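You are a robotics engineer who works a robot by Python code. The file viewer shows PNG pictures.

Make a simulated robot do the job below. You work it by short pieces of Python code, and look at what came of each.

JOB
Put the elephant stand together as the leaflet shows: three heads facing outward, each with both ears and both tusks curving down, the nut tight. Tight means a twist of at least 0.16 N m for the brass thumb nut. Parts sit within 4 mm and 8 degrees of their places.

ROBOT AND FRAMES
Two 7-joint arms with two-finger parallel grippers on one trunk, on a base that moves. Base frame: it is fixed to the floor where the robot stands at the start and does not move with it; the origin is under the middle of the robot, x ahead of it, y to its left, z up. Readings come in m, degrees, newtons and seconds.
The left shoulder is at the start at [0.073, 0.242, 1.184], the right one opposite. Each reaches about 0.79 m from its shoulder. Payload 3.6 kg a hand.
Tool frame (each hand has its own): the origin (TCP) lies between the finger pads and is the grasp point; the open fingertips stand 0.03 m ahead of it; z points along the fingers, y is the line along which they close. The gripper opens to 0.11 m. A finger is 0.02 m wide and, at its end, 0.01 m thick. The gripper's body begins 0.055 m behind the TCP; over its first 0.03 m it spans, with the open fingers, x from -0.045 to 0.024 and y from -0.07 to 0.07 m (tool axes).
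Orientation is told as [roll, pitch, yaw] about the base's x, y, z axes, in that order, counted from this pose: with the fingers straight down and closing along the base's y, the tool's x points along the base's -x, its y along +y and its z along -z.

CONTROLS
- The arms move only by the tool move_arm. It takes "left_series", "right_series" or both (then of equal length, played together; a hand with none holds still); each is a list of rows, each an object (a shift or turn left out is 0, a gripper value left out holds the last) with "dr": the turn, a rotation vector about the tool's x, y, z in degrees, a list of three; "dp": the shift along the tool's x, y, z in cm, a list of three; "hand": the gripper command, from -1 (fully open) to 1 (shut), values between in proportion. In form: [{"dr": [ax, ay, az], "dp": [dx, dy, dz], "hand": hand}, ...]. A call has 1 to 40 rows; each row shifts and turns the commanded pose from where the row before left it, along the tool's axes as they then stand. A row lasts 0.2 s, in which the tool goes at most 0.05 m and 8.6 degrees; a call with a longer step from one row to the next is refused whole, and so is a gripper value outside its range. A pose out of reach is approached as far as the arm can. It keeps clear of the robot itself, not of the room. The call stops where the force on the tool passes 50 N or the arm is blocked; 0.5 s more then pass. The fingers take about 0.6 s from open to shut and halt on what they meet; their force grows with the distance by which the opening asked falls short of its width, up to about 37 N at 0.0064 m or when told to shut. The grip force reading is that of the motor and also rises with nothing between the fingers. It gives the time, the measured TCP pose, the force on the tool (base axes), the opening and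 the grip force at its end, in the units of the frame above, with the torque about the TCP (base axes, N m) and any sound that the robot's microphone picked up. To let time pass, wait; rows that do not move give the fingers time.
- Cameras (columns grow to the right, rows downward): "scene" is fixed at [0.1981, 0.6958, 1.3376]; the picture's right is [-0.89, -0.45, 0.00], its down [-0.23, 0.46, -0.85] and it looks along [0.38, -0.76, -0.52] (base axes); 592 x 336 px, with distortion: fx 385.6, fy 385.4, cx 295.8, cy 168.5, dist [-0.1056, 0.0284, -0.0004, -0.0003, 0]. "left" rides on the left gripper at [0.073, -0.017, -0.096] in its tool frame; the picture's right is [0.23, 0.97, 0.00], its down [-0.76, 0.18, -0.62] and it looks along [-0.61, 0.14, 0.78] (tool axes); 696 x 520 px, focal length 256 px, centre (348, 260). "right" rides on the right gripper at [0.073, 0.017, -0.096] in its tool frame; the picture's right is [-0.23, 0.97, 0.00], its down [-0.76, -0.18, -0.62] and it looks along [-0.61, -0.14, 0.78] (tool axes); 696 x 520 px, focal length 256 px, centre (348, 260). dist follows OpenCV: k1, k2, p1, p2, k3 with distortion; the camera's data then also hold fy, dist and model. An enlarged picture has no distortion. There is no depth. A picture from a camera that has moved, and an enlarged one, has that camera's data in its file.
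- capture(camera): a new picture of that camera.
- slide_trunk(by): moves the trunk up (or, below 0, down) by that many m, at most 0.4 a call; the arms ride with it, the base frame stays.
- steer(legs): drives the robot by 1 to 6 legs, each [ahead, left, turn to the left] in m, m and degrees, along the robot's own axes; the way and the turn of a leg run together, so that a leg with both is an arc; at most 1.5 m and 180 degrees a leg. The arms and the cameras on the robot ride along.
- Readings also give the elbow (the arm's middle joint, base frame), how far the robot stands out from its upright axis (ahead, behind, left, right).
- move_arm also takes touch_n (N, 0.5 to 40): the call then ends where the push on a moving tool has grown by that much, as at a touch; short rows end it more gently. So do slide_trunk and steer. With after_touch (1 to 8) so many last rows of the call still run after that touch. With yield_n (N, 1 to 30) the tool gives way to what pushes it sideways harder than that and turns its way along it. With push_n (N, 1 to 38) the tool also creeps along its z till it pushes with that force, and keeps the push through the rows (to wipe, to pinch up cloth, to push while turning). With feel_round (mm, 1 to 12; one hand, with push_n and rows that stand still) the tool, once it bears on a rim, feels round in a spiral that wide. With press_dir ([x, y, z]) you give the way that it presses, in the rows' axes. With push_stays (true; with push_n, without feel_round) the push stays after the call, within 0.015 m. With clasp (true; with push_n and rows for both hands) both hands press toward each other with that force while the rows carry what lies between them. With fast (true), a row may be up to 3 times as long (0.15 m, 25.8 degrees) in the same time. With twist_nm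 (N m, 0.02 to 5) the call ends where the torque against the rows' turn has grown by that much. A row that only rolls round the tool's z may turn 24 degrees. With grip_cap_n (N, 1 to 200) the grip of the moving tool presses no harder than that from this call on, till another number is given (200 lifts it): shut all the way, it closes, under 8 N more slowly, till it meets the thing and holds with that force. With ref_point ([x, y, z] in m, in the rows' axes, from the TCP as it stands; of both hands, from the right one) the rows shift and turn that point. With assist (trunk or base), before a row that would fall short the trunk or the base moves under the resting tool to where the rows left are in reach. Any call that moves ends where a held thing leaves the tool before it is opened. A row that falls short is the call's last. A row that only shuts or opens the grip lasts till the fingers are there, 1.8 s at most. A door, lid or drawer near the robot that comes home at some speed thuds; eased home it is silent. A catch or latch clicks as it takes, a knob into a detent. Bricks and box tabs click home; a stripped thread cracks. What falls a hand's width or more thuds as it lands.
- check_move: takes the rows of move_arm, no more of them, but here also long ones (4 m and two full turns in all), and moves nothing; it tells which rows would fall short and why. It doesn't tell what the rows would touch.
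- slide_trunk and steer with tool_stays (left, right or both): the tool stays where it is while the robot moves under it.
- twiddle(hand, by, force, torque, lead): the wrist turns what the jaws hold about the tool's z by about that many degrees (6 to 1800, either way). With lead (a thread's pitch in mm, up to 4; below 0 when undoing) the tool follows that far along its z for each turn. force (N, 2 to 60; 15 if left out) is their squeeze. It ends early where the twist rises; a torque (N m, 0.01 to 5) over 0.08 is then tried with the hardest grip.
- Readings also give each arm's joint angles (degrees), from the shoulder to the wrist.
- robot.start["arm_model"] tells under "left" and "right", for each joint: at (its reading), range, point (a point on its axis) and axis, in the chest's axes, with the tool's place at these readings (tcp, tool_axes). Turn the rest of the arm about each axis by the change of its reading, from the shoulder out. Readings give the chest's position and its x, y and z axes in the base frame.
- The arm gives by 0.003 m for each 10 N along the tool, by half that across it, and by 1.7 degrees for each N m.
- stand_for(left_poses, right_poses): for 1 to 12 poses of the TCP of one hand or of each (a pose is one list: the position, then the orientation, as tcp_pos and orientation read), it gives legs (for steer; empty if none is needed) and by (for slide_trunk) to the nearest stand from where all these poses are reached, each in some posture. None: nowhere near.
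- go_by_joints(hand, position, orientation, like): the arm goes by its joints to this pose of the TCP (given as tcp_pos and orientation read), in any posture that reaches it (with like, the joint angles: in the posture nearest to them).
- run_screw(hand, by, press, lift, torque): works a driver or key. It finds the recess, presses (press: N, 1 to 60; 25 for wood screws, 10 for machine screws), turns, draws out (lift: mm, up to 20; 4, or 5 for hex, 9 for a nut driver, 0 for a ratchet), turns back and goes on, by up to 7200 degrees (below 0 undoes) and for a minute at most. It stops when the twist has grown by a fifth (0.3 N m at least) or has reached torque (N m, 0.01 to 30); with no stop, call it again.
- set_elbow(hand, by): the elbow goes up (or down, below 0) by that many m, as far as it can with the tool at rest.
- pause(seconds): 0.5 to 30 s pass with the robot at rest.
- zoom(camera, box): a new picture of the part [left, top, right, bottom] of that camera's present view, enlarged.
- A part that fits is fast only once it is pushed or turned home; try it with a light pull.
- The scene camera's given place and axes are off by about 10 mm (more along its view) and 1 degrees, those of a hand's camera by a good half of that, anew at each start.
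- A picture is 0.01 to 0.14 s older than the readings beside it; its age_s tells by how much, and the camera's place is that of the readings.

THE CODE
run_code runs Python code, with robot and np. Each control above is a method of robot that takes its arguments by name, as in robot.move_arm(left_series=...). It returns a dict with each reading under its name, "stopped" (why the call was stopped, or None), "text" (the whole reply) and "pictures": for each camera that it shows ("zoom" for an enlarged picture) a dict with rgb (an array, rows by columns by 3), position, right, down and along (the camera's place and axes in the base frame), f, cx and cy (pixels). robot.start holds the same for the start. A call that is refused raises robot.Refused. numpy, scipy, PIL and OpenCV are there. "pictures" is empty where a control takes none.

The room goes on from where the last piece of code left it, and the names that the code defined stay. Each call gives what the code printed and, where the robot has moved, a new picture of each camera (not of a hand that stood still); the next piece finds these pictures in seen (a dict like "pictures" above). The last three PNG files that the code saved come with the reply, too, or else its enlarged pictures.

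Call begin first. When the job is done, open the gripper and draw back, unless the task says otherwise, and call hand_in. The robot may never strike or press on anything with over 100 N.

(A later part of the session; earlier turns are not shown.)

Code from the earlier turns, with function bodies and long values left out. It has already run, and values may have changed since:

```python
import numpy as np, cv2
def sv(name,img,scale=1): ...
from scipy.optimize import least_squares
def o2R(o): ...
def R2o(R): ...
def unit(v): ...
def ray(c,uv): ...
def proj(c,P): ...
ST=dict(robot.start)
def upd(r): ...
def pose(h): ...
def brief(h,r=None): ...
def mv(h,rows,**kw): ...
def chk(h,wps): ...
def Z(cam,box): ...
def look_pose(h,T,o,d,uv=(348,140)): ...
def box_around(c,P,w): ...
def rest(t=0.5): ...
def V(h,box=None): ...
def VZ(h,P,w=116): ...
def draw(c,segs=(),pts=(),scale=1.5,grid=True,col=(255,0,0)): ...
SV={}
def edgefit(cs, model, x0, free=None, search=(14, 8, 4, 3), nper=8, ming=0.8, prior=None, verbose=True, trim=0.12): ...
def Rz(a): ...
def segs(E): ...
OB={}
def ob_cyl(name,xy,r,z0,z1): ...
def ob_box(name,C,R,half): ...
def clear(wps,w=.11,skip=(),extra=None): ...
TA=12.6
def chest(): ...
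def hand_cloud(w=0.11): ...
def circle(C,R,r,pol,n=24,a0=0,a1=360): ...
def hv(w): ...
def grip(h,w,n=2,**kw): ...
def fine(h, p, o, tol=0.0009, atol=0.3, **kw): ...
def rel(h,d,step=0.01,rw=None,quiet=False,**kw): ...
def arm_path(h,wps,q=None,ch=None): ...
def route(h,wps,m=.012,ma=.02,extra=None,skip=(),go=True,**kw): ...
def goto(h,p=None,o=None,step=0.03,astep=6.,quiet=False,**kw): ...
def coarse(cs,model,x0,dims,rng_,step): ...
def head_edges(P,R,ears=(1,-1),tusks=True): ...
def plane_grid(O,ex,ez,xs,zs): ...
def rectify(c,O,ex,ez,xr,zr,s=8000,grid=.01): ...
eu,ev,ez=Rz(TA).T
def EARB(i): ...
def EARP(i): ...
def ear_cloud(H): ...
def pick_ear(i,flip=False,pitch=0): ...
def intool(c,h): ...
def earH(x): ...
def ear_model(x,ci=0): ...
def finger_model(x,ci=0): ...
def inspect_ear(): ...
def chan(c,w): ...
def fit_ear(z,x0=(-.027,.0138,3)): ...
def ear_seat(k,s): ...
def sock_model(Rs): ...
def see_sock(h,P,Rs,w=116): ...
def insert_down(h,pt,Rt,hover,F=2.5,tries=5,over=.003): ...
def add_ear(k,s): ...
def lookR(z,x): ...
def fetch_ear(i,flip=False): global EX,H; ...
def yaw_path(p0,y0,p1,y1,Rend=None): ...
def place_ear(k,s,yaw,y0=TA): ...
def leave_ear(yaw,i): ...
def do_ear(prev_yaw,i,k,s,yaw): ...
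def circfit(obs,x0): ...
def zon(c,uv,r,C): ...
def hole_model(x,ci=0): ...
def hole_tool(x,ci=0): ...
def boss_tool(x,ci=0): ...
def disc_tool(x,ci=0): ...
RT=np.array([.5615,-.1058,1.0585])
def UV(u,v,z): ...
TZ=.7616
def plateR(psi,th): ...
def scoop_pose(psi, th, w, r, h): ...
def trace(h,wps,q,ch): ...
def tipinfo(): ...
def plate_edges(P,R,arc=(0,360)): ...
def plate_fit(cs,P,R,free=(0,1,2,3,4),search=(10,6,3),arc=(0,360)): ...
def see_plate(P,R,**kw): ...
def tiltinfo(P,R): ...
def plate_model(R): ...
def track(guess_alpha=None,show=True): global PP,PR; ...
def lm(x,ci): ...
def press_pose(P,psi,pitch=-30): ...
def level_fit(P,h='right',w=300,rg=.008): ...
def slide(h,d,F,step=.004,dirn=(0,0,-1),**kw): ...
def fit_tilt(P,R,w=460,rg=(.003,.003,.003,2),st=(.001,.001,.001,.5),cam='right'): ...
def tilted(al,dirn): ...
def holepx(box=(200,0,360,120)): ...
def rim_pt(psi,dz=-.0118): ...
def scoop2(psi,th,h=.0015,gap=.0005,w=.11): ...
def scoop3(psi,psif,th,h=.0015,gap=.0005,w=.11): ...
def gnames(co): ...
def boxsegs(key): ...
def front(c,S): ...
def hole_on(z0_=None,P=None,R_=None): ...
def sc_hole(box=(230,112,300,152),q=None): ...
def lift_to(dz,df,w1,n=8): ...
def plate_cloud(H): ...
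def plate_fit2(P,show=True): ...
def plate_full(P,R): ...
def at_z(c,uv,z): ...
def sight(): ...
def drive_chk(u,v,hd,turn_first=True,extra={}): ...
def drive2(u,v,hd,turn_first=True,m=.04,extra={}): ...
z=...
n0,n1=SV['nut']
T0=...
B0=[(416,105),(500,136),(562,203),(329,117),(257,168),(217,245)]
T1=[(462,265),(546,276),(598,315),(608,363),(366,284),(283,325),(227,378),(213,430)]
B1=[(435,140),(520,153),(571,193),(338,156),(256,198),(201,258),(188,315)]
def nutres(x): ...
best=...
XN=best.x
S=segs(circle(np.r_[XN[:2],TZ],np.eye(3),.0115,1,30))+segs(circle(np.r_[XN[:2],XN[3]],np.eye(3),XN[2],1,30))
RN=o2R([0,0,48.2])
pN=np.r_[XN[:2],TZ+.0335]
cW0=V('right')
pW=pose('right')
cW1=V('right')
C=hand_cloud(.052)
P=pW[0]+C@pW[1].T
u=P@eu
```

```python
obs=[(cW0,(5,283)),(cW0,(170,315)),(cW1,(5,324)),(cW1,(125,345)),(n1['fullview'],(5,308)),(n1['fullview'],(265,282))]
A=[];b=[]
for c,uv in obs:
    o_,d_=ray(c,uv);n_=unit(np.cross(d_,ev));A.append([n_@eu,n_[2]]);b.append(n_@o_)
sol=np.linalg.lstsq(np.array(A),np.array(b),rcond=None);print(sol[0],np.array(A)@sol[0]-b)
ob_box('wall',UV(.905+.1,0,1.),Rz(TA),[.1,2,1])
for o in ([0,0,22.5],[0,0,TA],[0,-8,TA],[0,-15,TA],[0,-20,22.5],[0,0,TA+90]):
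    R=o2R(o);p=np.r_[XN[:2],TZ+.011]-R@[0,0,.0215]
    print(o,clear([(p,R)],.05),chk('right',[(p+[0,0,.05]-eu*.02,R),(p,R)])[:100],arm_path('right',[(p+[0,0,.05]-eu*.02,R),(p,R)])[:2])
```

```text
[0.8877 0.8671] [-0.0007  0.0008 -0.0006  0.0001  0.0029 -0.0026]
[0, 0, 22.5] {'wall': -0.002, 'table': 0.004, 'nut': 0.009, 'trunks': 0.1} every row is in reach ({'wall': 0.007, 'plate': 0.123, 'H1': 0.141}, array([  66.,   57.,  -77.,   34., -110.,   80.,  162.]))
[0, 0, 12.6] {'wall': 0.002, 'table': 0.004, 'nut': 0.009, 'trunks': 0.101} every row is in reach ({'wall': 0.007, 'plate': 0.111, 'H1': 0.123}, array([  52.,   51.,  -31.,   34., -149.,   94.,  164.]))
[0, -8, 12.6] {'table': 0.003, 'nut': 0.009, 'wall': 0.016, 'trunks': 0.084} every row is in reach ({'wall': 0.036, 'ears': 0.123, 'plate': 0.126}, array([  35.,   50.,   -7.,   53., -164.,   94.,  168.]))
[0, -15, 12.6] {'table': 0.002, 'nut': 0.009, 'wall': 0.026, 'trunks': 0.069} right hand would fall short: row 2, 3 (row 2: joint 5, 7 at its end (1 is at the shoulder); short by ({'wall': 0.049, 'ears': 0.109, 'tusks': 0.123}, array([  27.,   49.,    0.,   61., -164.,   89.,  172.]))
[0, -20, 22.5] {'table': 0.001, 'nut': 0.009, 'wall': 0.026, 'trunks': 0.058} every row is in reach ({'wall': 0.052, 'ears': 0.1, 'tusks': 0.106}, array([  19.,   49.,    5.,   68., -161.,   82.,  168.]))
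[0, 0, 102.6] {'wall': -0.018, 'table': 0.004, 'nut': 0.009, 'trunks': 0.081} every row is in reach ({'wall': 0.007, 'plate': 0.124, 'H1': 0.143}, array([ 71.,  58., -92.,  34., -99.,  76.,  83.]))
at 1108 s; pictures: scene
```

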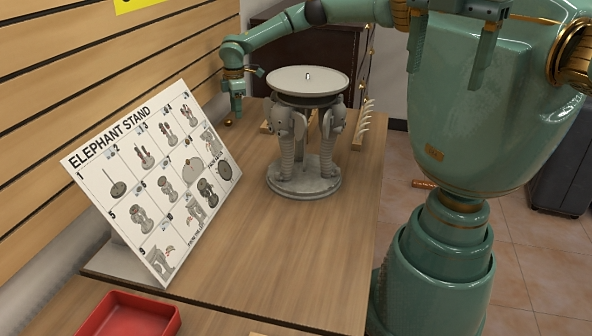

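```python
ob_box('wall',UV(.885+.1,0,1.),Rz(TA),[.1,2,1])
def nut_grasp(yaw,pitch,xy,low=.002):
    R=o2R([0,pitch,yaw]);t=np.radians(abs(pitch));zt=TZ+low+.01*np.sin(t)
    s=(TZ+.0112-zt)/np.cos(t);return np.r_[xy,TZ+.0112]-R[:,2]*(.03-s),R,s
print(ST['right_joint angles'])
for yaw,pitch in ((48.2,-25),(48.2,-32),(22.5,-25),(22.5,-30)):
    p,R,s=nut_grasp(yaw,pitch,XN[:2]);w=[(pose('right')[0]-eu*.04+ez*.01,R),(p-R[:,2]*.04,R),(p,R)]
    print(yaw,pitch,round(s,4),clear(w,.048),chk('right',w)[:100],arm_path('right',w)[:2])
```

```text
[74.6, 72.0, -90.7, 61.8, -106.9, 78.1, 151.3]
48.2 -25 0.0055 {'wall': -0.002, 'table': 0.004, 'nut': 0.008, 'trunks': 0.043} every row is in reach ({'wall': 0.048, 'cab': 0.141, 'trunks': 0.145}, array([  96.,   73., -138.,   66.,  -55.,   24.,  148.]))
48.2 -32 0.0046 {'wall': 0.003, 'table': 0.004, 'nut': 0.008, 'trunks': 0.033} every row is in reach ({'wall': 0.053, 'cab': 0.099, 'trunks': 0.13}, array([   7.,   66.,  -10.,   69., -114.,   47.,  152.]))
22.5 -25 0.0055 {'table': 0.004, 'nut': 0.008, 'wall': 0.015, 'trunks': 0.05} right hand would fall short: row 2 (row 2: joint 5, 7 at its end (1 is at the shoulder); short by 0. ({'wall': 0.045, 'tusks': 0.083, 'ears': 0.089}, array([  14.,   46.,   10.,   73., -164.,   79.,  170.]))
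22.5 -30 0.0048 {'table': 0.004, 'nut': 0.008, 'wall': 0.015, 'trunks': 0.038} right hand would fall short: row 2, 3 (row 2: joint 5, 7 at its end (1 is at the shoulder); short by ({'wall': 0.048, 'tusks': 0.071, 'ears': 0.081}, array([  10.,   44.,   14.,   77., -164.,   73.,  172.]))
at 1108 s; pictures: scene
```

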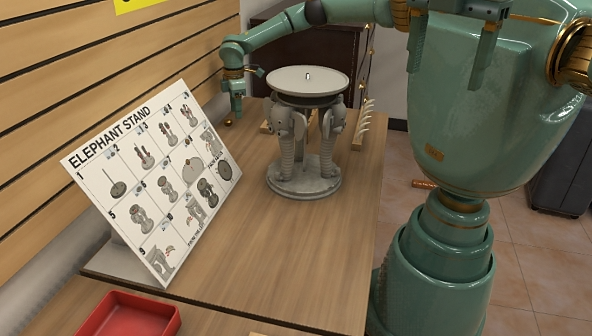

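```python
for yaw,pitch in ((30,-25),(30,-30),(35,-28),(35,-34),(40,-34)):
    p,R,s=nut_grasp(yaw,pitch,XN[:2]);w=[(pose('right')[0]-eu*.02+ez*.01,R),(p-R[:,2]*.04,R),(p,R),(p-eu*.08+ev*.06+ez*.005,R)]
    print(yaw,pitch,round(s,4),clear(w[:3],.046),clear(w[2:],.032,skip=('nut',)),chk('right',w)[:100],arm_path('right',w[:3])[:2])
```

```text
30 -25 0.0055 {'table': 0.004, 'nut': 0.007, 'wall': 0.01, 'trunks': 0.05} {'table': 0.004, 'wall': 0.01, 'trunks': 0.029, 'ears': 0.054} right hand would fall short: row 6 (row 6: joint 5, 7 at its end (1 is at the shoulder); short by 0. ({'wall': 0.045, 'ears': 0.099, 'tusks': 0.102}, array([  13.,   50.,    7.,   72., -154.,   75.,  164.]))
30 -30 0.0048 {'table': 0.004, 'nut': 0.007, 'wall': 0.012, 'trunks': 0.038} {'table': 0.004, 'wall': 0.014, 'trunks': 0.027, 'ears': 0.043} right hand would fall short: row 6 (row 6: joint 5, 7 at its end (1 is at the shoulder); short by 0. ({'wall': 0.043, 'tusks': 0.084, 'ears': 0.087}, array([   9.,   47.,   13.,   75., -156.,   70.,  165.]))
35 -28 0.0051 {'table': 0.004, 'nut': 0.007, 'wall': 0.009, 'trunks': 0.043} {'table': 0.004, 'wall': 0.011, 'trunks': 0.029, 'ears': 0.049} every row is in reach ({'wall': 0.047, 'ears': 0.104, 'tusks': 0.111}, array([   9.,   53.,    5.,   73., -145.,   67.,  163.]))
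35 -34 0.0044 {'table': 0.004, 'nut': 0.007, 'wall': 0.009, 'trunks': 0.028} {'table': 0.004, 'wall': 0.012, 'trunks': 0.026, 'ears': 0.034} right hand would fall short: row 6 (row 6: joint 5, 7 at its end (1 is at the shoulder); short by 0. ({'wall': 0.045, 'ears': 0.09, 'tusks': 0.091}, array([   4.,   50.,   12.,   76., -146.,   61.,  164.]))
40 -34 0.0044 {'table': 0.004, 'nut': 0.007, 'wall': 0.007, 'trunks': 0.028} {'table': 0.004, 'wall': 0.01, 'trunks': 0.028, 'ears': 0.037} every row is in reach ({'wall': 0.045, 'ears': 0.104, 'cab': 0.11}, array([   3.,   56.,    5.,   74., -134.,   54.,  161.]))
at 1108 s; pictures: scene
```

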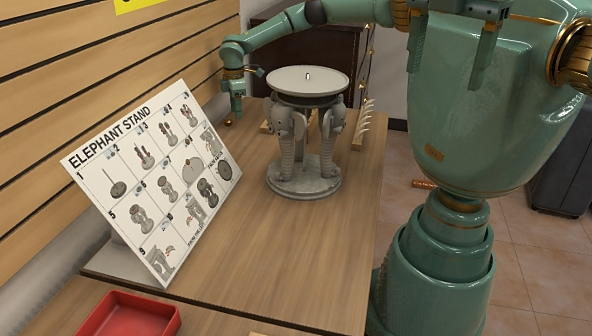

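```python
pN,RN,s=nut_grasp(35,-28,XN[:2])
grip('right',.046)
goto('right',pose('right')[0]-eu*.03+ez*.01,pose('right')[1],step=.01,touch_n=6,quiet=True)
route('right',[(pN-RN[:,2]*.045,RN)],m=.008,step=.01,astep=4,touch_n=6)
fine('right',pN-RN[:,2]*.03,RN,tol=.001)
z=VZ('right',np.r_[XN[:2],XN[3]],160)
sv('n.png',draw(z,nut_segs(np.r_[XN[:2],TZ]) if 'nut_segs' in globals() else [],scale=1.2,grid=False))
```

```text
right p [ 0.9042 -0.289   0.835 ] o [0.3, -0.1, 48.1] F [0.0, 0.7, -0.2] T [0.04, 0.02, -0.04] w 0.0457 g 0.0 stop: None
right at [ 0.9099 -0.3037  0.8349] [-0.5, -27.9, 35.1] q [-1.8, 57.4, 14.2, 84.7, -145.6, 72.2, 166.7] arm wall 0.101 hand {'nut': 0.027, 'wall': 0.029, 'table': 0.043, 'trunks': 0.045}
fine err mm [-0.1063  1.436   0.0046] deg [ 0.13 -0.05 -0.  ]
at 1118 s; pictures: scene, right, n.png
```

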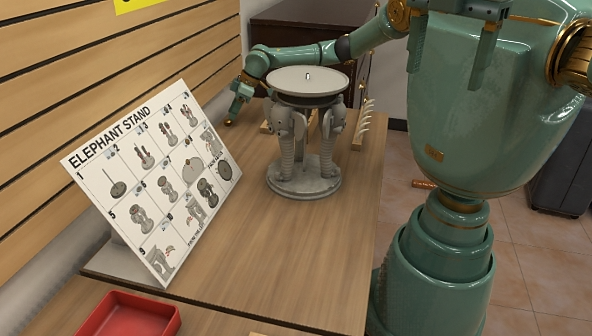

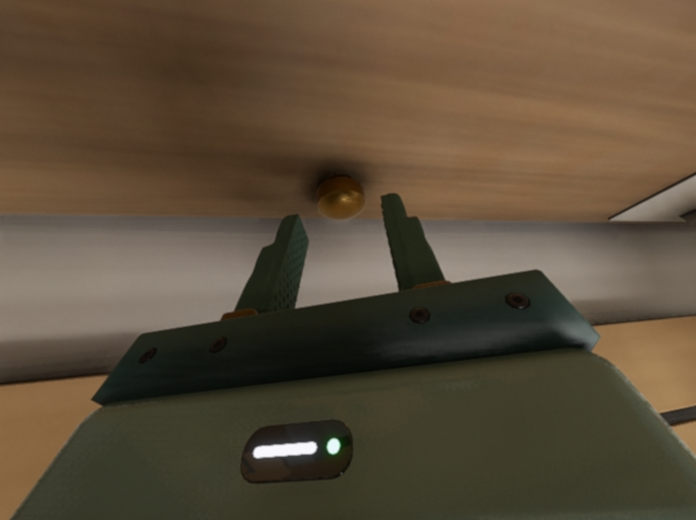

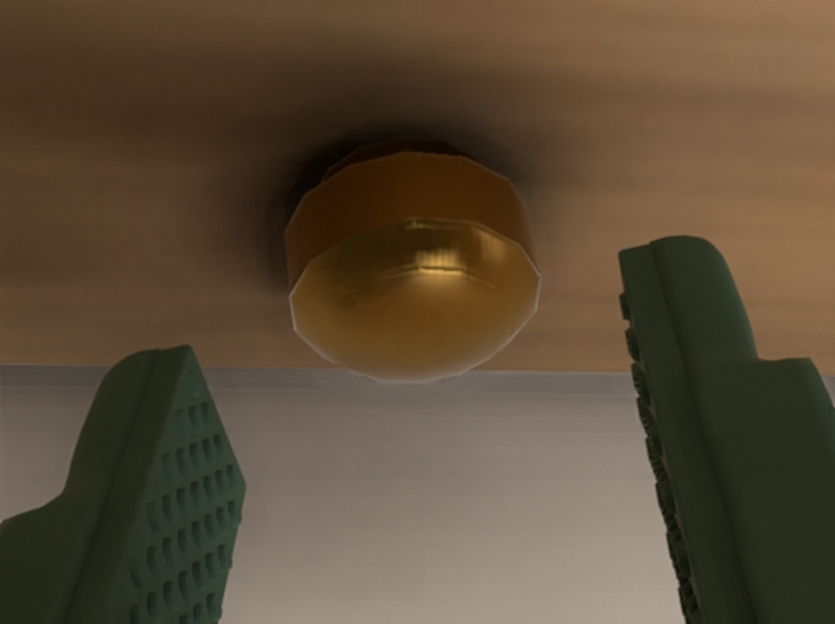

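```python
def nut_segs(P,R=np.eye(3)): return segs(circle(P+R@[0,0,.016],R,.0159,1,28))+segs(circle(P+R@[0,0,.0063],R,.0159,1,28))+segs(circle(P,R,.0115,1,28))
goto('right',pN,RN,step=.004,touch_n=4);rest(.5)
print((V('right')['tcp'][0]-pN)*1000)
mv('right',[{'hand':hv(.036)},{},{}],grip_cap_n=15);mv('right',[{'hand':1},{},{}]);rest(.5);brief('right')
GN=V('right')['tcp']
rel('right',[0,0,.01],step=.003);rest(.5)
z=V('right',(260,140,420,260));sv('n.png',np.clip(z['rgb']*1.5,0,255).astype(np.uint8))
RN2=Rz(20)@RN;NP2=UV(.755,-.385,0);pN2=np.r_[NP2[:2],TZ+.0112]-RN2[:,2]*(.03-s)
route('right',[(pN2+ez*.012,RN2)],skip=('nut',),go=False)
```

```text
right p [ 0.9294 -0.289   0.7971] o [-0.2, -27.8, 35.3] F [0.2, 1.0, 0.1] T [-0.02, 0.01, -0.01] w 0.0457 g 0.1 stop: None
[1.6673 0.4909 1.8396]
right p [ 0.9304 -0.2893  0.7973] o [-0.4, -28.1, 35.2] F [0.6, -0.1, 0.1] T [0.0, 0.03, 0.01] w 0.0306 g 13.5 stop: None
right p [ 0.9283 -0.2888  0.8059] o [-0.4, -28.1, 35.2] F [-0.3, -0.5, -1.6] T [0.02, 0.03, 0.03] w 0.0306 g 13.4 stop: None
{'wall': 0.01, 'table': 0.015, 'trunks': 0.04, 'ears': 0.048} ({'wall': 0.097, 'tusks': 0.1, 'ears': 0.105}, array([  -3.,   53.,    5.,   99., -147.,   70.,  163.]), np.float64(0.0)) every row is in reach
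at 1126 s; pictures: scene, right, n.png
```

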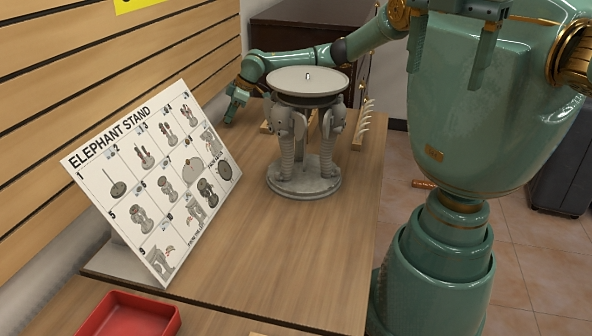

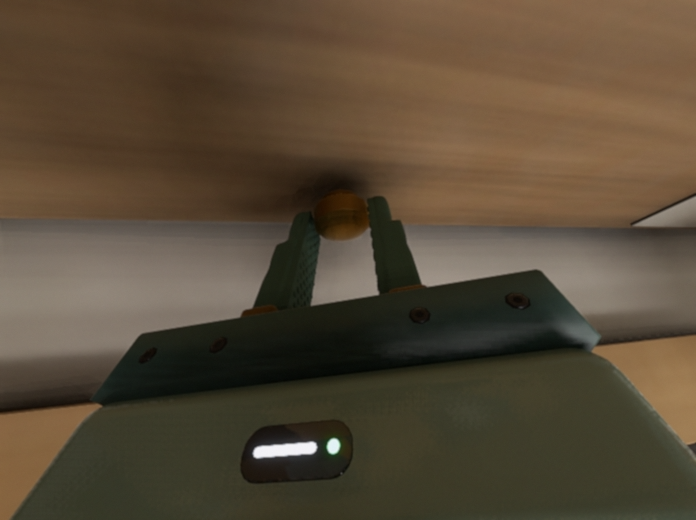

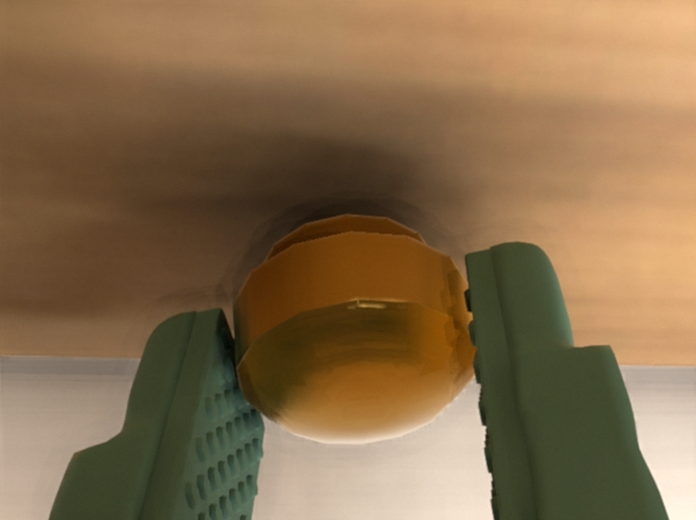

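```python
route('right',[(pN2+ez*.012,RN2)],skip=('nut',),m=.008,step=.015,astep=4)
rest(.5);z0_=pose('right')[0][2];print(z0_,GN[0][2])
rel('right',[0,0,GN[0][2]-z0_-.003],step=.0015,touch_n=2);rest(.5);brief('right')
mv('right',[{'hand':hv(.036)},{},{'hand':hv(.046)},{},{}]);rest(.5)
ob_cyl('nut',NP2,.0165,TZ,TZ+.023)
rel('right',-RN2[:,2]*.05,step=.01);rest(.5)
NT2=np.r_[NP2[:2],TZ+.012]
n2=VZ('right',NT2,100);sv('n2.png',draw({**n2,'rgb':np.clip(n2['rgb']*1.5,0,255).astype(np.uint8)},nut_segs(np.r_[NP2[:2],TZ]),scale=1.3))
```

```text
right at [ 0.8153 -0.2208  0.8071] [0.4, -28.0, 54.5] q [-3.4, 53.1, 6.0, 98.9, -147.2, 71.1, 162.4] arm tusks 0.099 hand {'wall': 0.01, 'table': 0.015, 'trunks': 0.04, 'ears': 0.048}
0.8074 0.7971005169324376
right p [ 0.813  -0.2215  0.7973] o [0.2, -27.9, 54.4] F [1.1, 0.3, -0.9] T [-0.02, 0.01, 0.02] w 0.0306 g 13.7 stop: stopped in row 9 (right hand): the force on the tool changed by as much as was asked; the commanded pose now lies on the row's line, as far along as the tool got
right p [ 0.8131 -0.2215  0.7973] o [0.2, -27.9, 54.4] F [-0.2, 0.7, -0.7] T [-0.02, -0.01, -0.01] w 0.0306 g 13.9 stop: None
right p [ 0.7999 -0.2389  0.8398] o [0.3, -27.9, 54.8] F [-0.2, -0.4, -0.3] T [0.04, -0.04, 0.02] w 0.0456 g 0.1 stop: None
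at 1136 s; pictures: scene, right, n2.png
```

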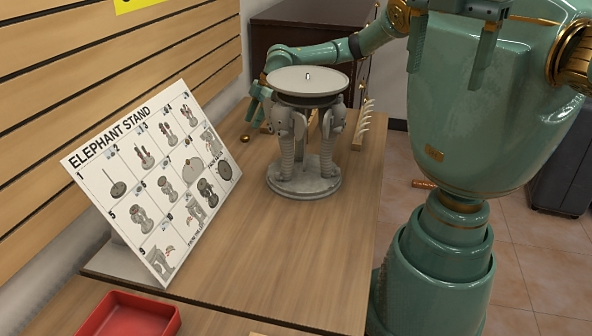

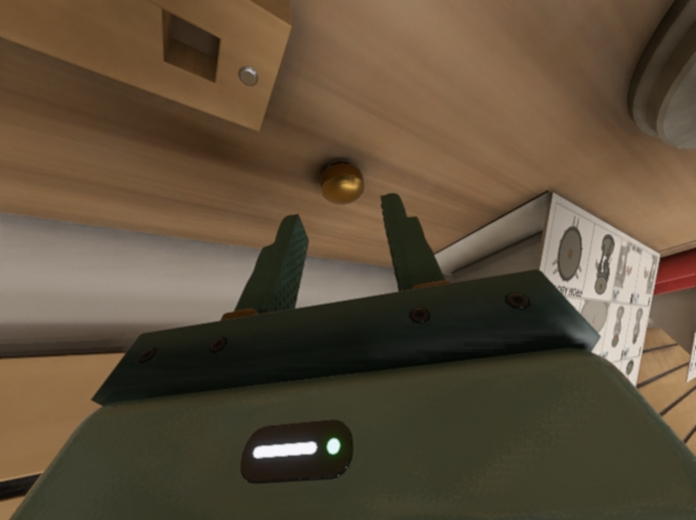

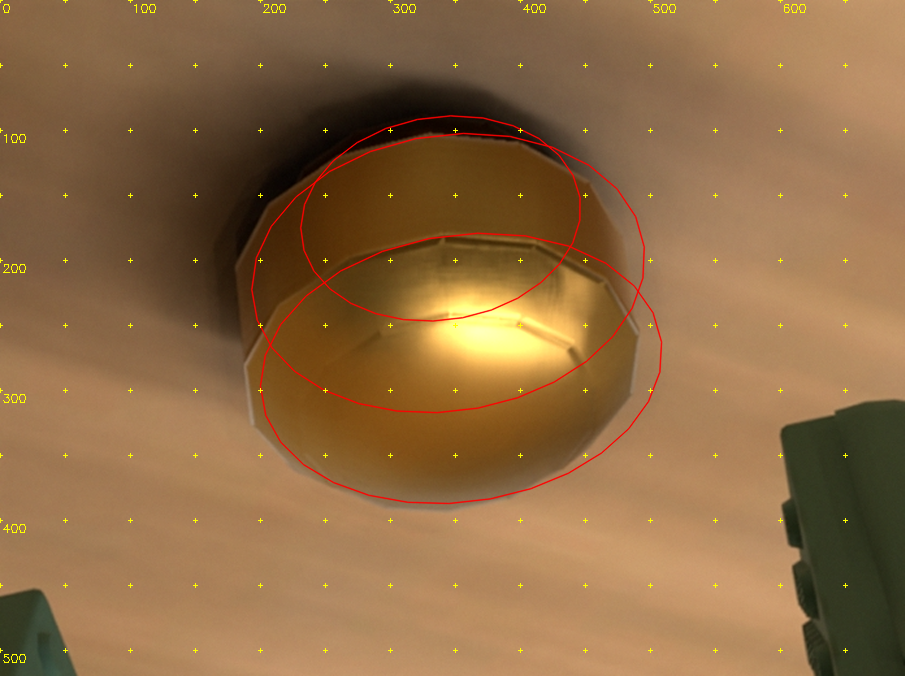

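```python
def ring(P,r,ph,R=np.eye(3)):
    a=np.radians(ph+np.arange(15)*360/14);Q=P+np.c_[r*np.cos(a),r*np.sin(a),0*a]@R.T;return Q
def nut_model_for(c,R=np.eye(3)):
    def m(x,ci):
        E=[];P=x[:3];v=c['position']-P
        for z in (.016,.0063):
            Q=ring(P+R@[0,0,z],.0159,x[3],R)
            for a,b in zip(Q[:-1],Q[1:]):
                n_=unit((a+b)/2-P-R@[0,0,z]);fr=n_@unit(v)
                if fr>(-.3 if z>.01 else .1): E.append((a,b,P+R@[0,0,z],0))
        return E
    return m
def fit_nut(c,P,ph=None,R=np.eye(3),free=(0,1,3)):
    base=nut_model_for(c,R)
    best=(-9,None)
    for p_ in (np.arange(0,25.7,3.2) if ph is None else [ph]):
        x,s=coarse([c],base,np.r_[P,p_],(0,1),(.003,.003),(.0005,.0005))
        if s>best[0]: best=(s,x)
    x=best[1];E0_=base(x,0);P0=x[:3].copy();ph0=x[3]
    def m(x,ci):
        Rr=R@Rz(x[3]-ph0)@R.T;return [(x[:3]+Rr@(a-P0),x[:3]+Rr@(b-P0),x[:3]+Rr@(i-P0),0) for a,b,i,_ in E0_]
    x=edgefit([c],m,x,free=list(free),nper=4,trim=.2,search=(6,4,3),ming=.5)
    return x,draw({**c,'rgb':np.clip(c['rgb']*1.5,0,255).astype(np.uint8)},segs(m(x,0)),scale=1.2,grid=False)
x2,im=fit_nut(n2,np.r_[NP2[:2],TZ]);print(x2);sv('n2.png',im)
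yawN=(x2[3]+180/14-90)%(360/14)+3*360/14;print(yawN)
RN3=o2R([0,0,yawN]);pN3=np.r_[x2[:2],TZ+.0335]
route('right',[(pN3+[0,0,.035],RN3)],m=.015,step=.015,astep=5)
fine('right',pN3+[0,0,.025],RN3,tol=.001)
n3=VZ('right',NT2,100);x3,im=fit_nut(n3,x2[:3],x2[3]);print(x3);sv('n3.png',im)
```

```text
edgefit n 60 med 0.81 p90 1.53
[ 0.8218 -0.2123  0.7616 19.4608]
96.60366414341547
right at [ 0.8197 -0.2106  0.8302] [0.1, 0.0, 96.9] q [35.4, 62.7, -33.2, 83.7, -145.3, 101.9, 113.1] arm wall 0.085 hand {'nut': 0.016, 'trunks': 0.038, 'table': 0.04, 'ears': 0.054}
fine err mm [-0.5372  0.5775  0.4939] deg [-0.09  0.05  0.13]
edgefit n 68 med 1.18 p90 1.76
[ 0.8209 -0.2121  0.7616 16.4013]
at 1140 s; pictures: scene, right, n2.png, n3.png
```

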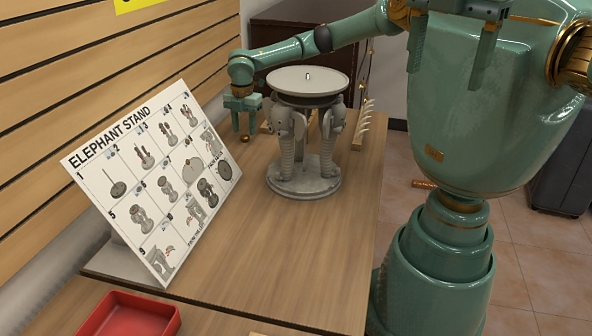

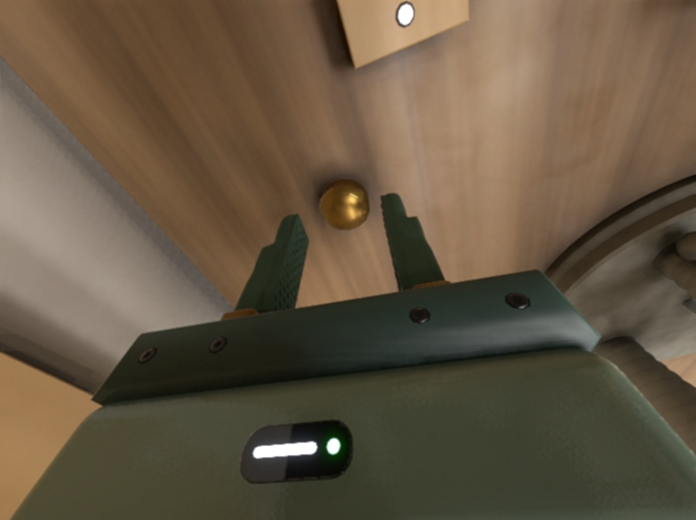

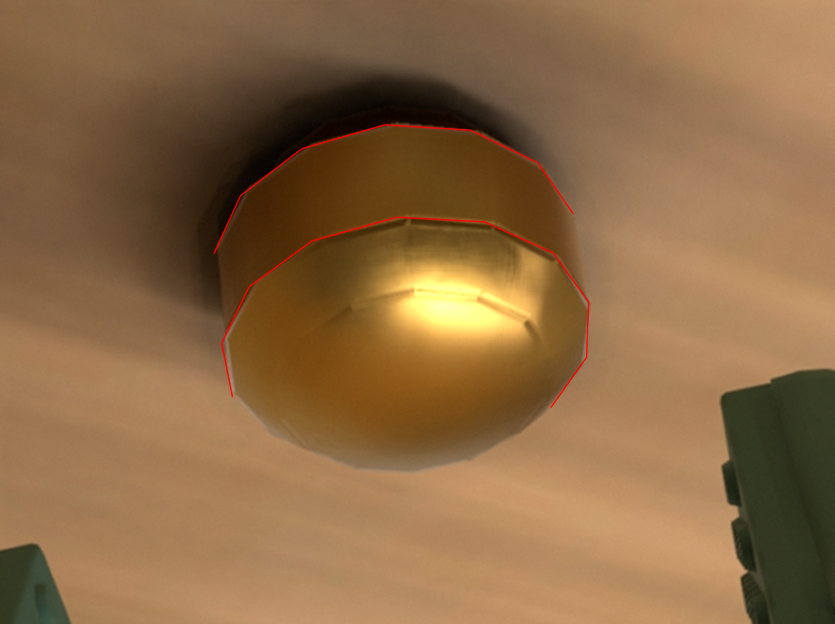

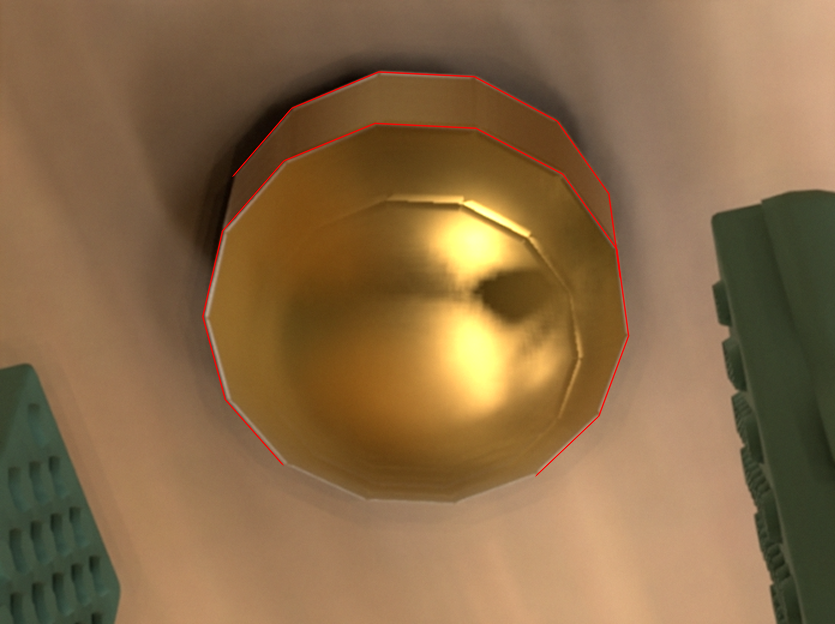

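```python
RN3=o2R([0,0,93.8]);pN3=np.r_[x3[:2],TZ+.0335]
goto('right',pN3+[0,0,.008],RN3,step=.005,touch_n=4,quiet=True)
fine('right',pN3,RN3,tol=.0007)
for i in range(3):
    rest(.5);c=VZ('right',NT2,110);x4,im=fit_nut(c,x3[:3],x3[3]);p,R=c['tcp'];e=R.T@(x4[:3]-p);print('nut base in tool',e*1000,ST['right_wrist_force'])
    if np.abs(e[:2]).max()<.0005: break
    rel('right',R@np.r_[e[:2],0],quiet=True)
mv('right',[{'hand':hv(.036)},{},{}],grip_cap_n=25);mv('right',[{'hand':1},{},{}]);rest(.5);brief('right')
c=VZ('right',NT2,110);x4,im=fit_nut(c,x3[:3],x3[3]);p,R=c['tcp'];GN=c['tcp'];print('nut base in tool',R.T@(x4[:3]-p)*1000,x4);sv('n4.png',im);n4=c
```

```text
fine err mm [ 1.1179 -0.018  -1.7417] deg [ 0.15  0.01 -0.22]
edgefit n 64 med 0.49 p90 2.11
nut base in tool [-0.5546 -0.2825 32.8217] [0.5, 0.8, -0.5]
edgefit n 64 med 0.67 p90 2.26
nut base in tool [ 0.6676 -0.3473 32.0573] [-0.3, 0.6, -0.7]
edgefit n 64 med 0.6 p90 2.03
nut base in tool [-0.393   0.3033 33.3632] [-0.3, -0.4, -0.5]
right p [ 0.8215 -0.2117  0.794 ] o [-0.3, -0.1, 94.1] F [-0.9, -0.4, -0.2] T [-0.01, 0.01, -0.03] w 0.0306 g 22.0 stop: None
edgefit n 64 med 1.15 p90 1.97
nut base in tool [-0.8034  0.325  32.3203] [ 0.8224 -0.2112  0.7616 15.4023]
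at 1149 s; pictures: scene, right, n4.png
```

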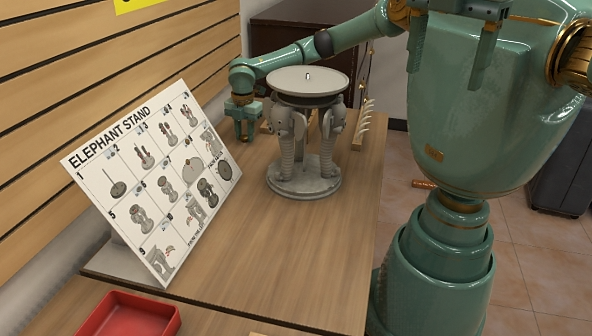

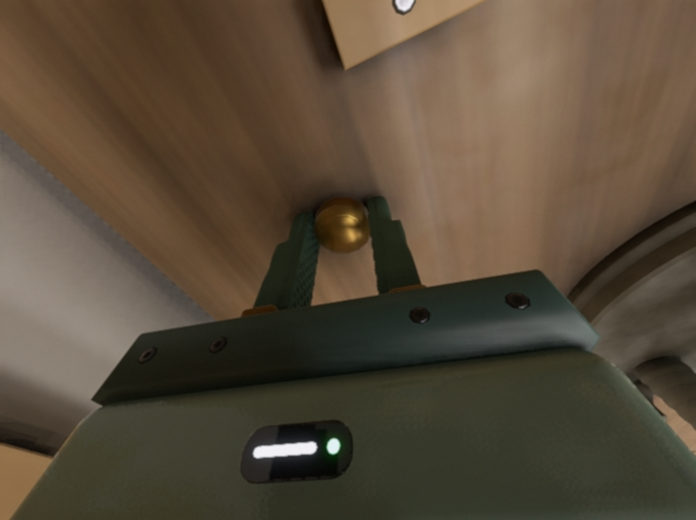

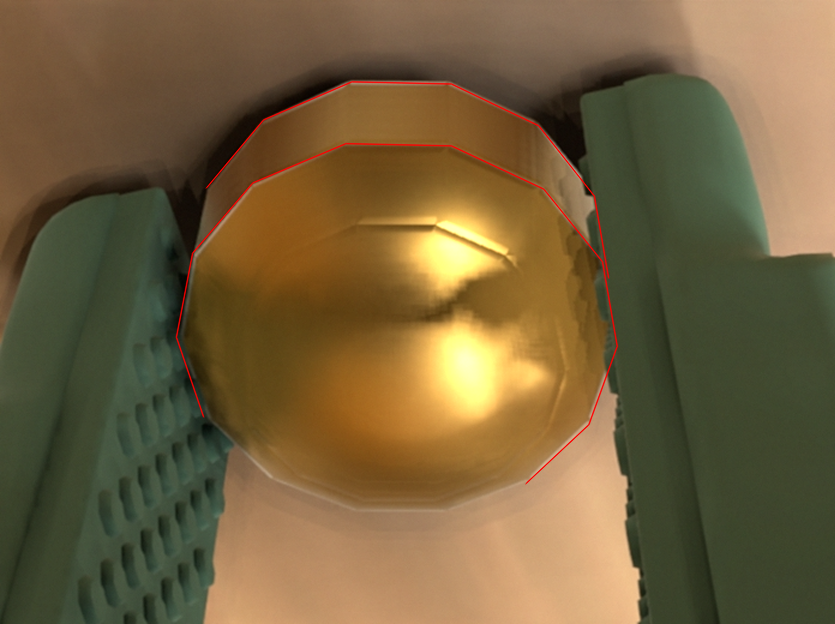

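```python
OB.pop('nut',None)
rel('right',[0,0,.03],step=.006);
route('right',[(UV(.72,-.41,1.0),RN3),(UV(.68,-.41,1.16),RN3)],m=.02,step=.025)
print(ST['right_elbow']);brief('right')
print(drive_chk(.07,-.15,TA,True),drive_chk(.07,-.15,TA,False))
```

```text
right p [ 0.8207 -0.2128  0.8244] o [-0.3, -0.1, 94.2] F [-1.1, -0.4, -1.0] T [0.02, -0.03, 0.0] w 0.0306 g 21.4 stop: None
right at [ 0.7532 -0.2542  1.1585] [0.1, 0.2, 93.5] q [102.8, 82.4, -65.2, 105.2, -156.1, 165.0, 89.3] arm wall 0.161 hand {'table': 0.034, 'trunks': 0.051, 'wall': 0.058, 'H1': 0.093}
[0.6737, -0.4925, 1.2069]
right p [ 0.7532 -0.2542  1.1585] o [0.1, 0.2, 93.5] F [0.0, 0.0, 0.3] T [0.0, -0.01, 0.0] w 0.0306 g 21.8 stop: None
{'rhand cab': 0.102, 'rarm cab': 0.123, 'rhand wall': 0.132, 'lhand plate': 0.143} {'rhand plate': 0.083, 'rarm plate': 0.12, 'rhand disc': 0.123, 'rhand rod': 0.126}
at 1155 s; pictures: scene, right
```

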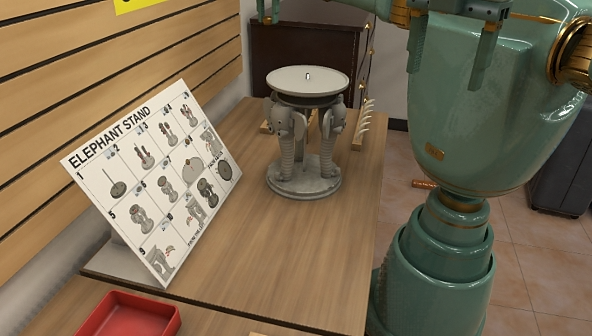

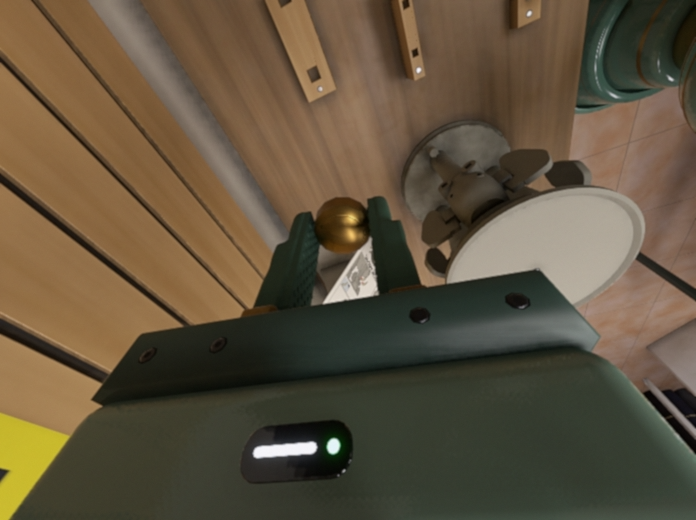

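```python
upd(robot.slide_trunk(by=.12));brief('right')
drive2(.07,-.17,TA,turn_first=False)
rest(.5);print(Rz(-TA)@pose('right')[0],ST['right_orientation'],Rz(-TA)@pose('left')[0],ST['left_orientation'],chest()[0])
for yaw in (60,100,140,180):
    route('right',[(UV(.5,-.45,1.18),[0,0,yaw]),(np.r_[RT[:2],1.11],[0,0,yaw])],go=False)
```

```text
right p [ 0.7549 -0.2545  1.2791] o [0.0, -0.3, 93.7] F [-0.5, 0.6, -0.5] T [-0.03, 0.03, 0.03] w 0.0306 g 21.8 stop: None
{'rhand wall': 0.131, 'rarm wall': 0.16, 'rhand plate': 0.204, 'rhand rod': 0.221}
robot 0.1005 -0.1493 12.1 uv [ 0.0655 -0.1676] None [0.475, 0.311, 0.501, 0.604]
[ 0.4378 -0.6373  1.281 ] [-0.1, -0.2, 52.8] [0.489  0.0415 1.3374] [0.0, 0.0, 31.7] [ 0.1239 -0.1444  1.3081]
{'rod': 0.023, 'plate': 0.034, 'boss': 0.055, 'disc': 0.069} ({'plate': 0.158, 'rod': 0.178, 'disc': 0.199}, array([  74.,   16.,  -66.,   93., -162.,  139.,  148.]), np.float64(0.0)) every row is in reach
{'rod': 0.023, 'plate': 0.034, 'boss': 0.055, 'disc': 0.069} ({'plate': 0.169, 'rod': 0.183, 'disc': 0.209}, array([  78.,   17.,  -71.,   93., -153.,  132.,  114.]), np.float64(0.0)) every row is in reach
{'rod': 0.023, 'plate': 0.034, 'boss': 0.055, 'disc': 0.069} ({'plate': 0.178, 'rod': 0.187, 'boss': 0.216}, array([  82.,   18.,  -76.,   93., -145.,  126.,   79.]), np.float64(0.0)) every row is in reach
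{'rod': 0.023, 'plate': 0.034, 'boss': 0.055, 'disc': 0.069} ({'plate': 0.187, 'rod': 0.19, 'boss': 0.221}, array([  85.,   19.,  -80.,   93., -139.,  120.,   43.]), np.float64(0.0)) every row is in reach
at 1161 s; pictures: scene, right, left
```

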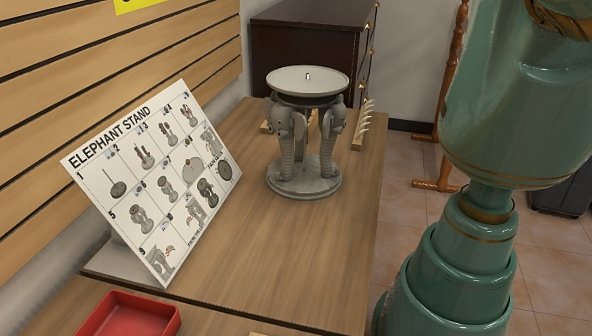

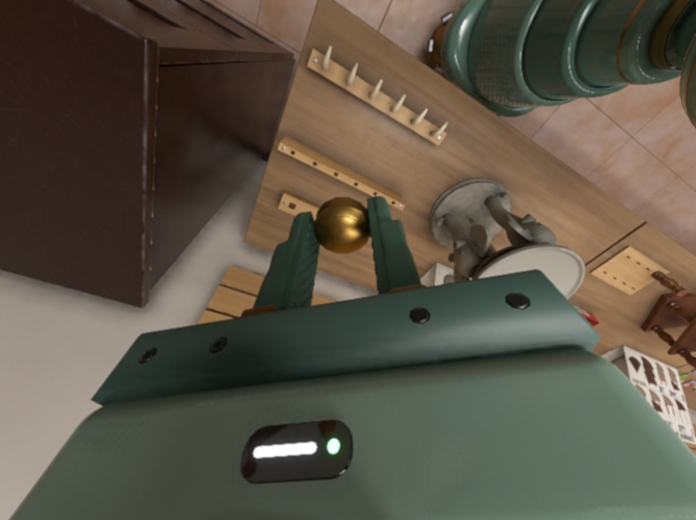

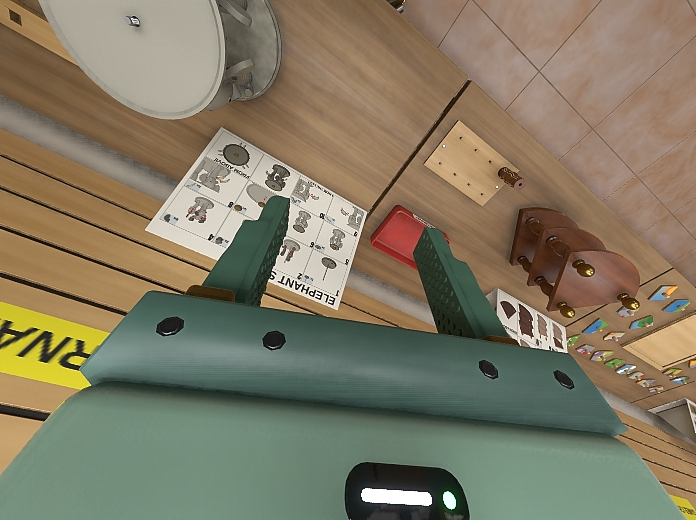

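```python
oO=lookR(-ev+eu*.25+np.array([0,0,.08]),ez)
pO=look_pose('left',RT,oO,.30,(348,130));print(pO,R2o(oO))
route('left',[(pose('left')[0]+ev*.05-ez*.1,[0,-40,TA-70]),(pO,oO)],go=False)
oO2=lookR(-ev+eu*.25+np.array([0,0,-.25]),-ez);pO2=look_pose('left',RT,oO2,.33,(348,130));print(pO2,R2o(oO2))
route('left',[(pose('left')[0]+ev*.05-ez*.1,[0,40,TA+100]),(pO2,oO2)],go=False)
print(ST['left_joint angles'])
```

```text
[0.4708 0.0676 1.0297] [-180.       85.5621  -63.3638]
{'E0-1': 0.068, 'E21': 0.069, 'plate': 0.07, 'H2': 0.082} ({'table': 0.21, 'shelf': 0.219, 'E21': 0.23}, array([  26.,   52.,  -55.,   98.,  -24.,   48., -136.]), np.float64(0.2069)) left hand would fall short: row 3, 4, 5, 6, 7, 8, 9, 10 (row 3: joint 7 at its end (1 is at the shoulder); short by 0.016 m and 14.0 degrees; another posture of the arm reaches the last pose; with assist the robot looks for a place from which the rows are in reach)
[0.4653 0.0904 1.1194] [  0.     -76.367  -63.3638]
{'plate': 0.111, 'E21': 0.142, 'E0-1': 0.142, 'H2': 0.147} ({'shelf': 0.245, 'plate': 0.323, 'wall': 0.337}, array([  45.,   84.,  -54.,  136.,  -81.,   17., -172.]), np.float64(0.1682)) left hand would fall short: row 12, 13, 14 (row 12: joint 7 at its end (1 is at the shoulder); short by 0.013 m and 15.0 degrees; another posture of the arm reaches the last pose; with assist the robot looks for a place from which the rows are in reach)
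[131.6, 42.3, -100.6, 97.7, -105.1, 126.8, -149.5]
at 1161 s; pictures: scene
```

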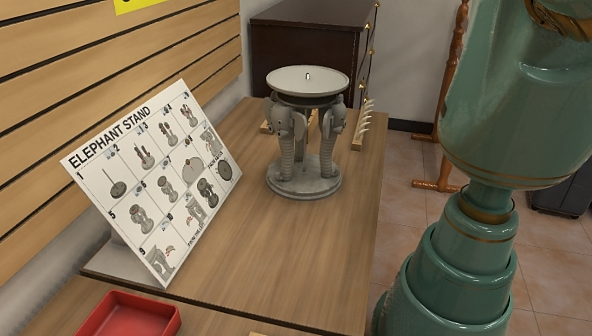

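```python
wl=[(UV(.47,.06,1.22),[0,40,TA+100]),(pO,oO)]
route('left',wl,go=False)
route('left',wl)
route('right',[(UV(.5,-.45,1.18),[0,0,120]),(np.r_[RT[:2],1.125],[0,0,190])],m=.02)
rest(1)
a=VZ('left',RT+[0,0,.012],100);b=VZ('right',RT+[0,0,.02],140)
def rod_segs(P=None):
    P=RT if P is None else P;return segs(circle(P,np.eye(3),.003,1,24))+segs(circle(P-[0,0,.0146],np.eye(3),.0043,1,24))
p,R=b['tcp'];NB=np.array([-.0006,.0003,.0327])
sv('a.png',draw(a,rod_segs()+nut_segs(p+R@NB),scale=1.3));sv('b.png',draw(b,rod_segs()+nut_segs(p+R@NB),scale=1.3))
```

```text
{'E0-1': 0.068, 'E21': 0.069, 'plate': 0.07, 'H2': 0.082} ({'table': 0.21, 'shelf': 0.222, 'E21': 0.23}, array([  30.,   54.,  -61.,   98.,  -18.,   48., -140.]), np.float64(0.0002)) every row is in reach
left at [0.4693 0.0668 1.0315] [179.3, 85.4, -64.1] q [30.9, 54.1, -62.8, 98.6, -16.0, 47.4, -141.4] arm table 0.211 hand {'E0-1': 0.068, 'E21': 0.069, 'plate': 0.07, 'H2': 0.082}
right at [ 0.5603 -0.1068  1.1248] [0.4, 0.5, -169.6] q [90.9, 20.0, -86.4, 93.3, -130.3, 114.1, 37.3] arm rod 0.208 hand {'rod': 0.037, 'plate': 0.049, 'boss': 0.07, 'disc': 0.084}
at 1172 s; pictures: scene, right, left, a.png, b.png
```

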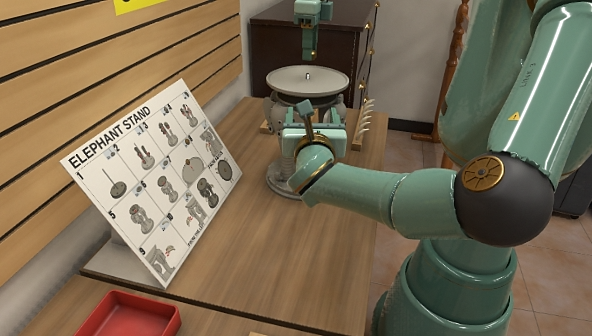

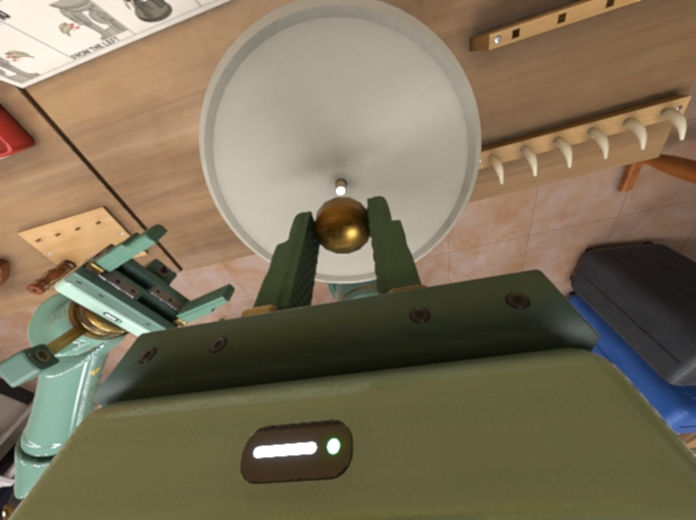

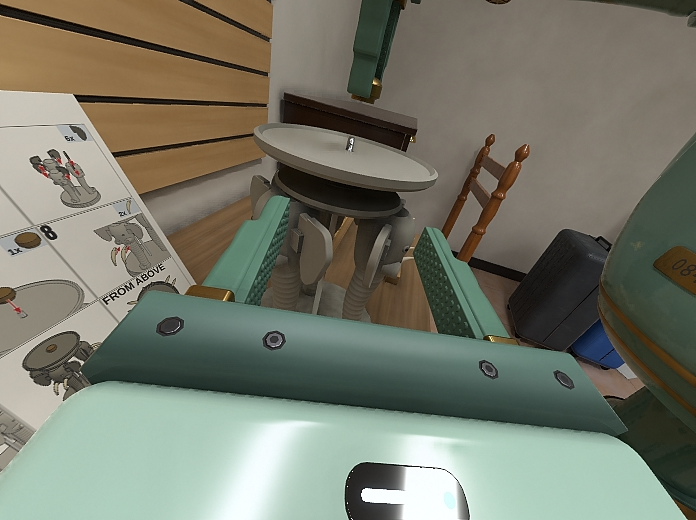

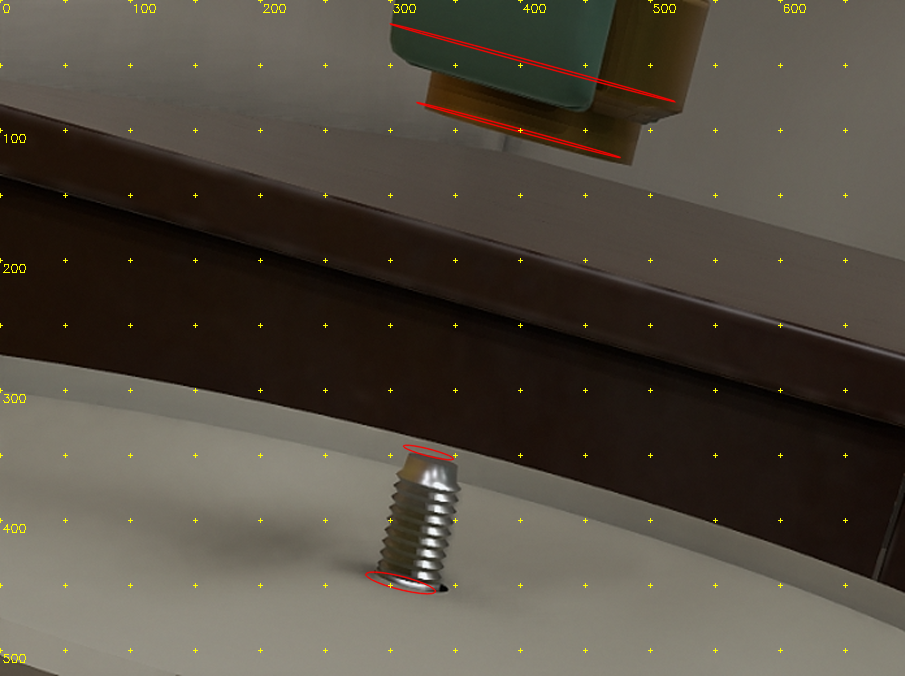

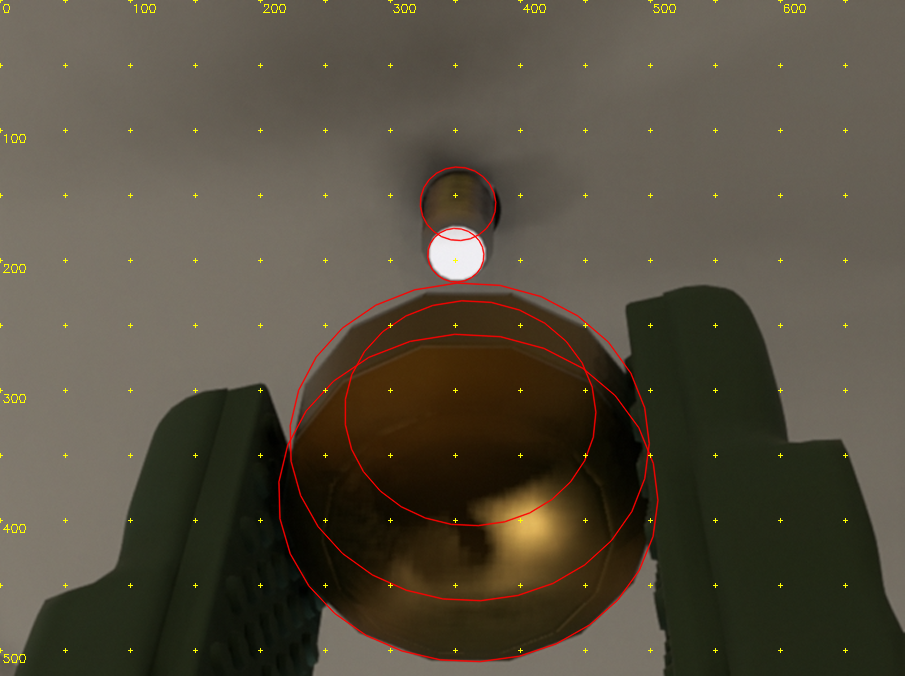

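```python
RTW=o2R([0,0,190]);NB=np.array([-.0011,.0002,.0327])
pT=RT-[0,0,.0007]-RTW@NB
fine('right',pT+[0,0,.02],RTW,tol=.0007)
BL=box_around(V('left'),RT+[0,0,.003],70)
b=VZ('right',RT+[0,0,.02],140);sv('b.png',draw(b,scale=1.3))
rel('right',[0,0,-.017],step=.004);rest(.5)
a=V('left',BL);sv('a.png',draw({**a,'rgb':np.clip(a['rgb']*1.5,0,255).astype(np.uint8)},scale=1.3))
b2=VZ('right',RT+[0,0,.01],140);sv('b2.png',draw(b2,rod_segs(),scale=1.3))
```

```text
fine err mm [ 0.0942  0.4094 -0.2849] deg [-0.02 -0.2  -0.25]
right p [ 0.5639 -0.1059  1.0936] o [-0.5, 0.1, -169.9] F [-0.6, -0.3, -0.6] T [0.01, 0.0, 0.02] w 0.0306 g 21.8 stop: None
at 1177 s; pictures: scene, right, b.png, a.png, b2.png
```

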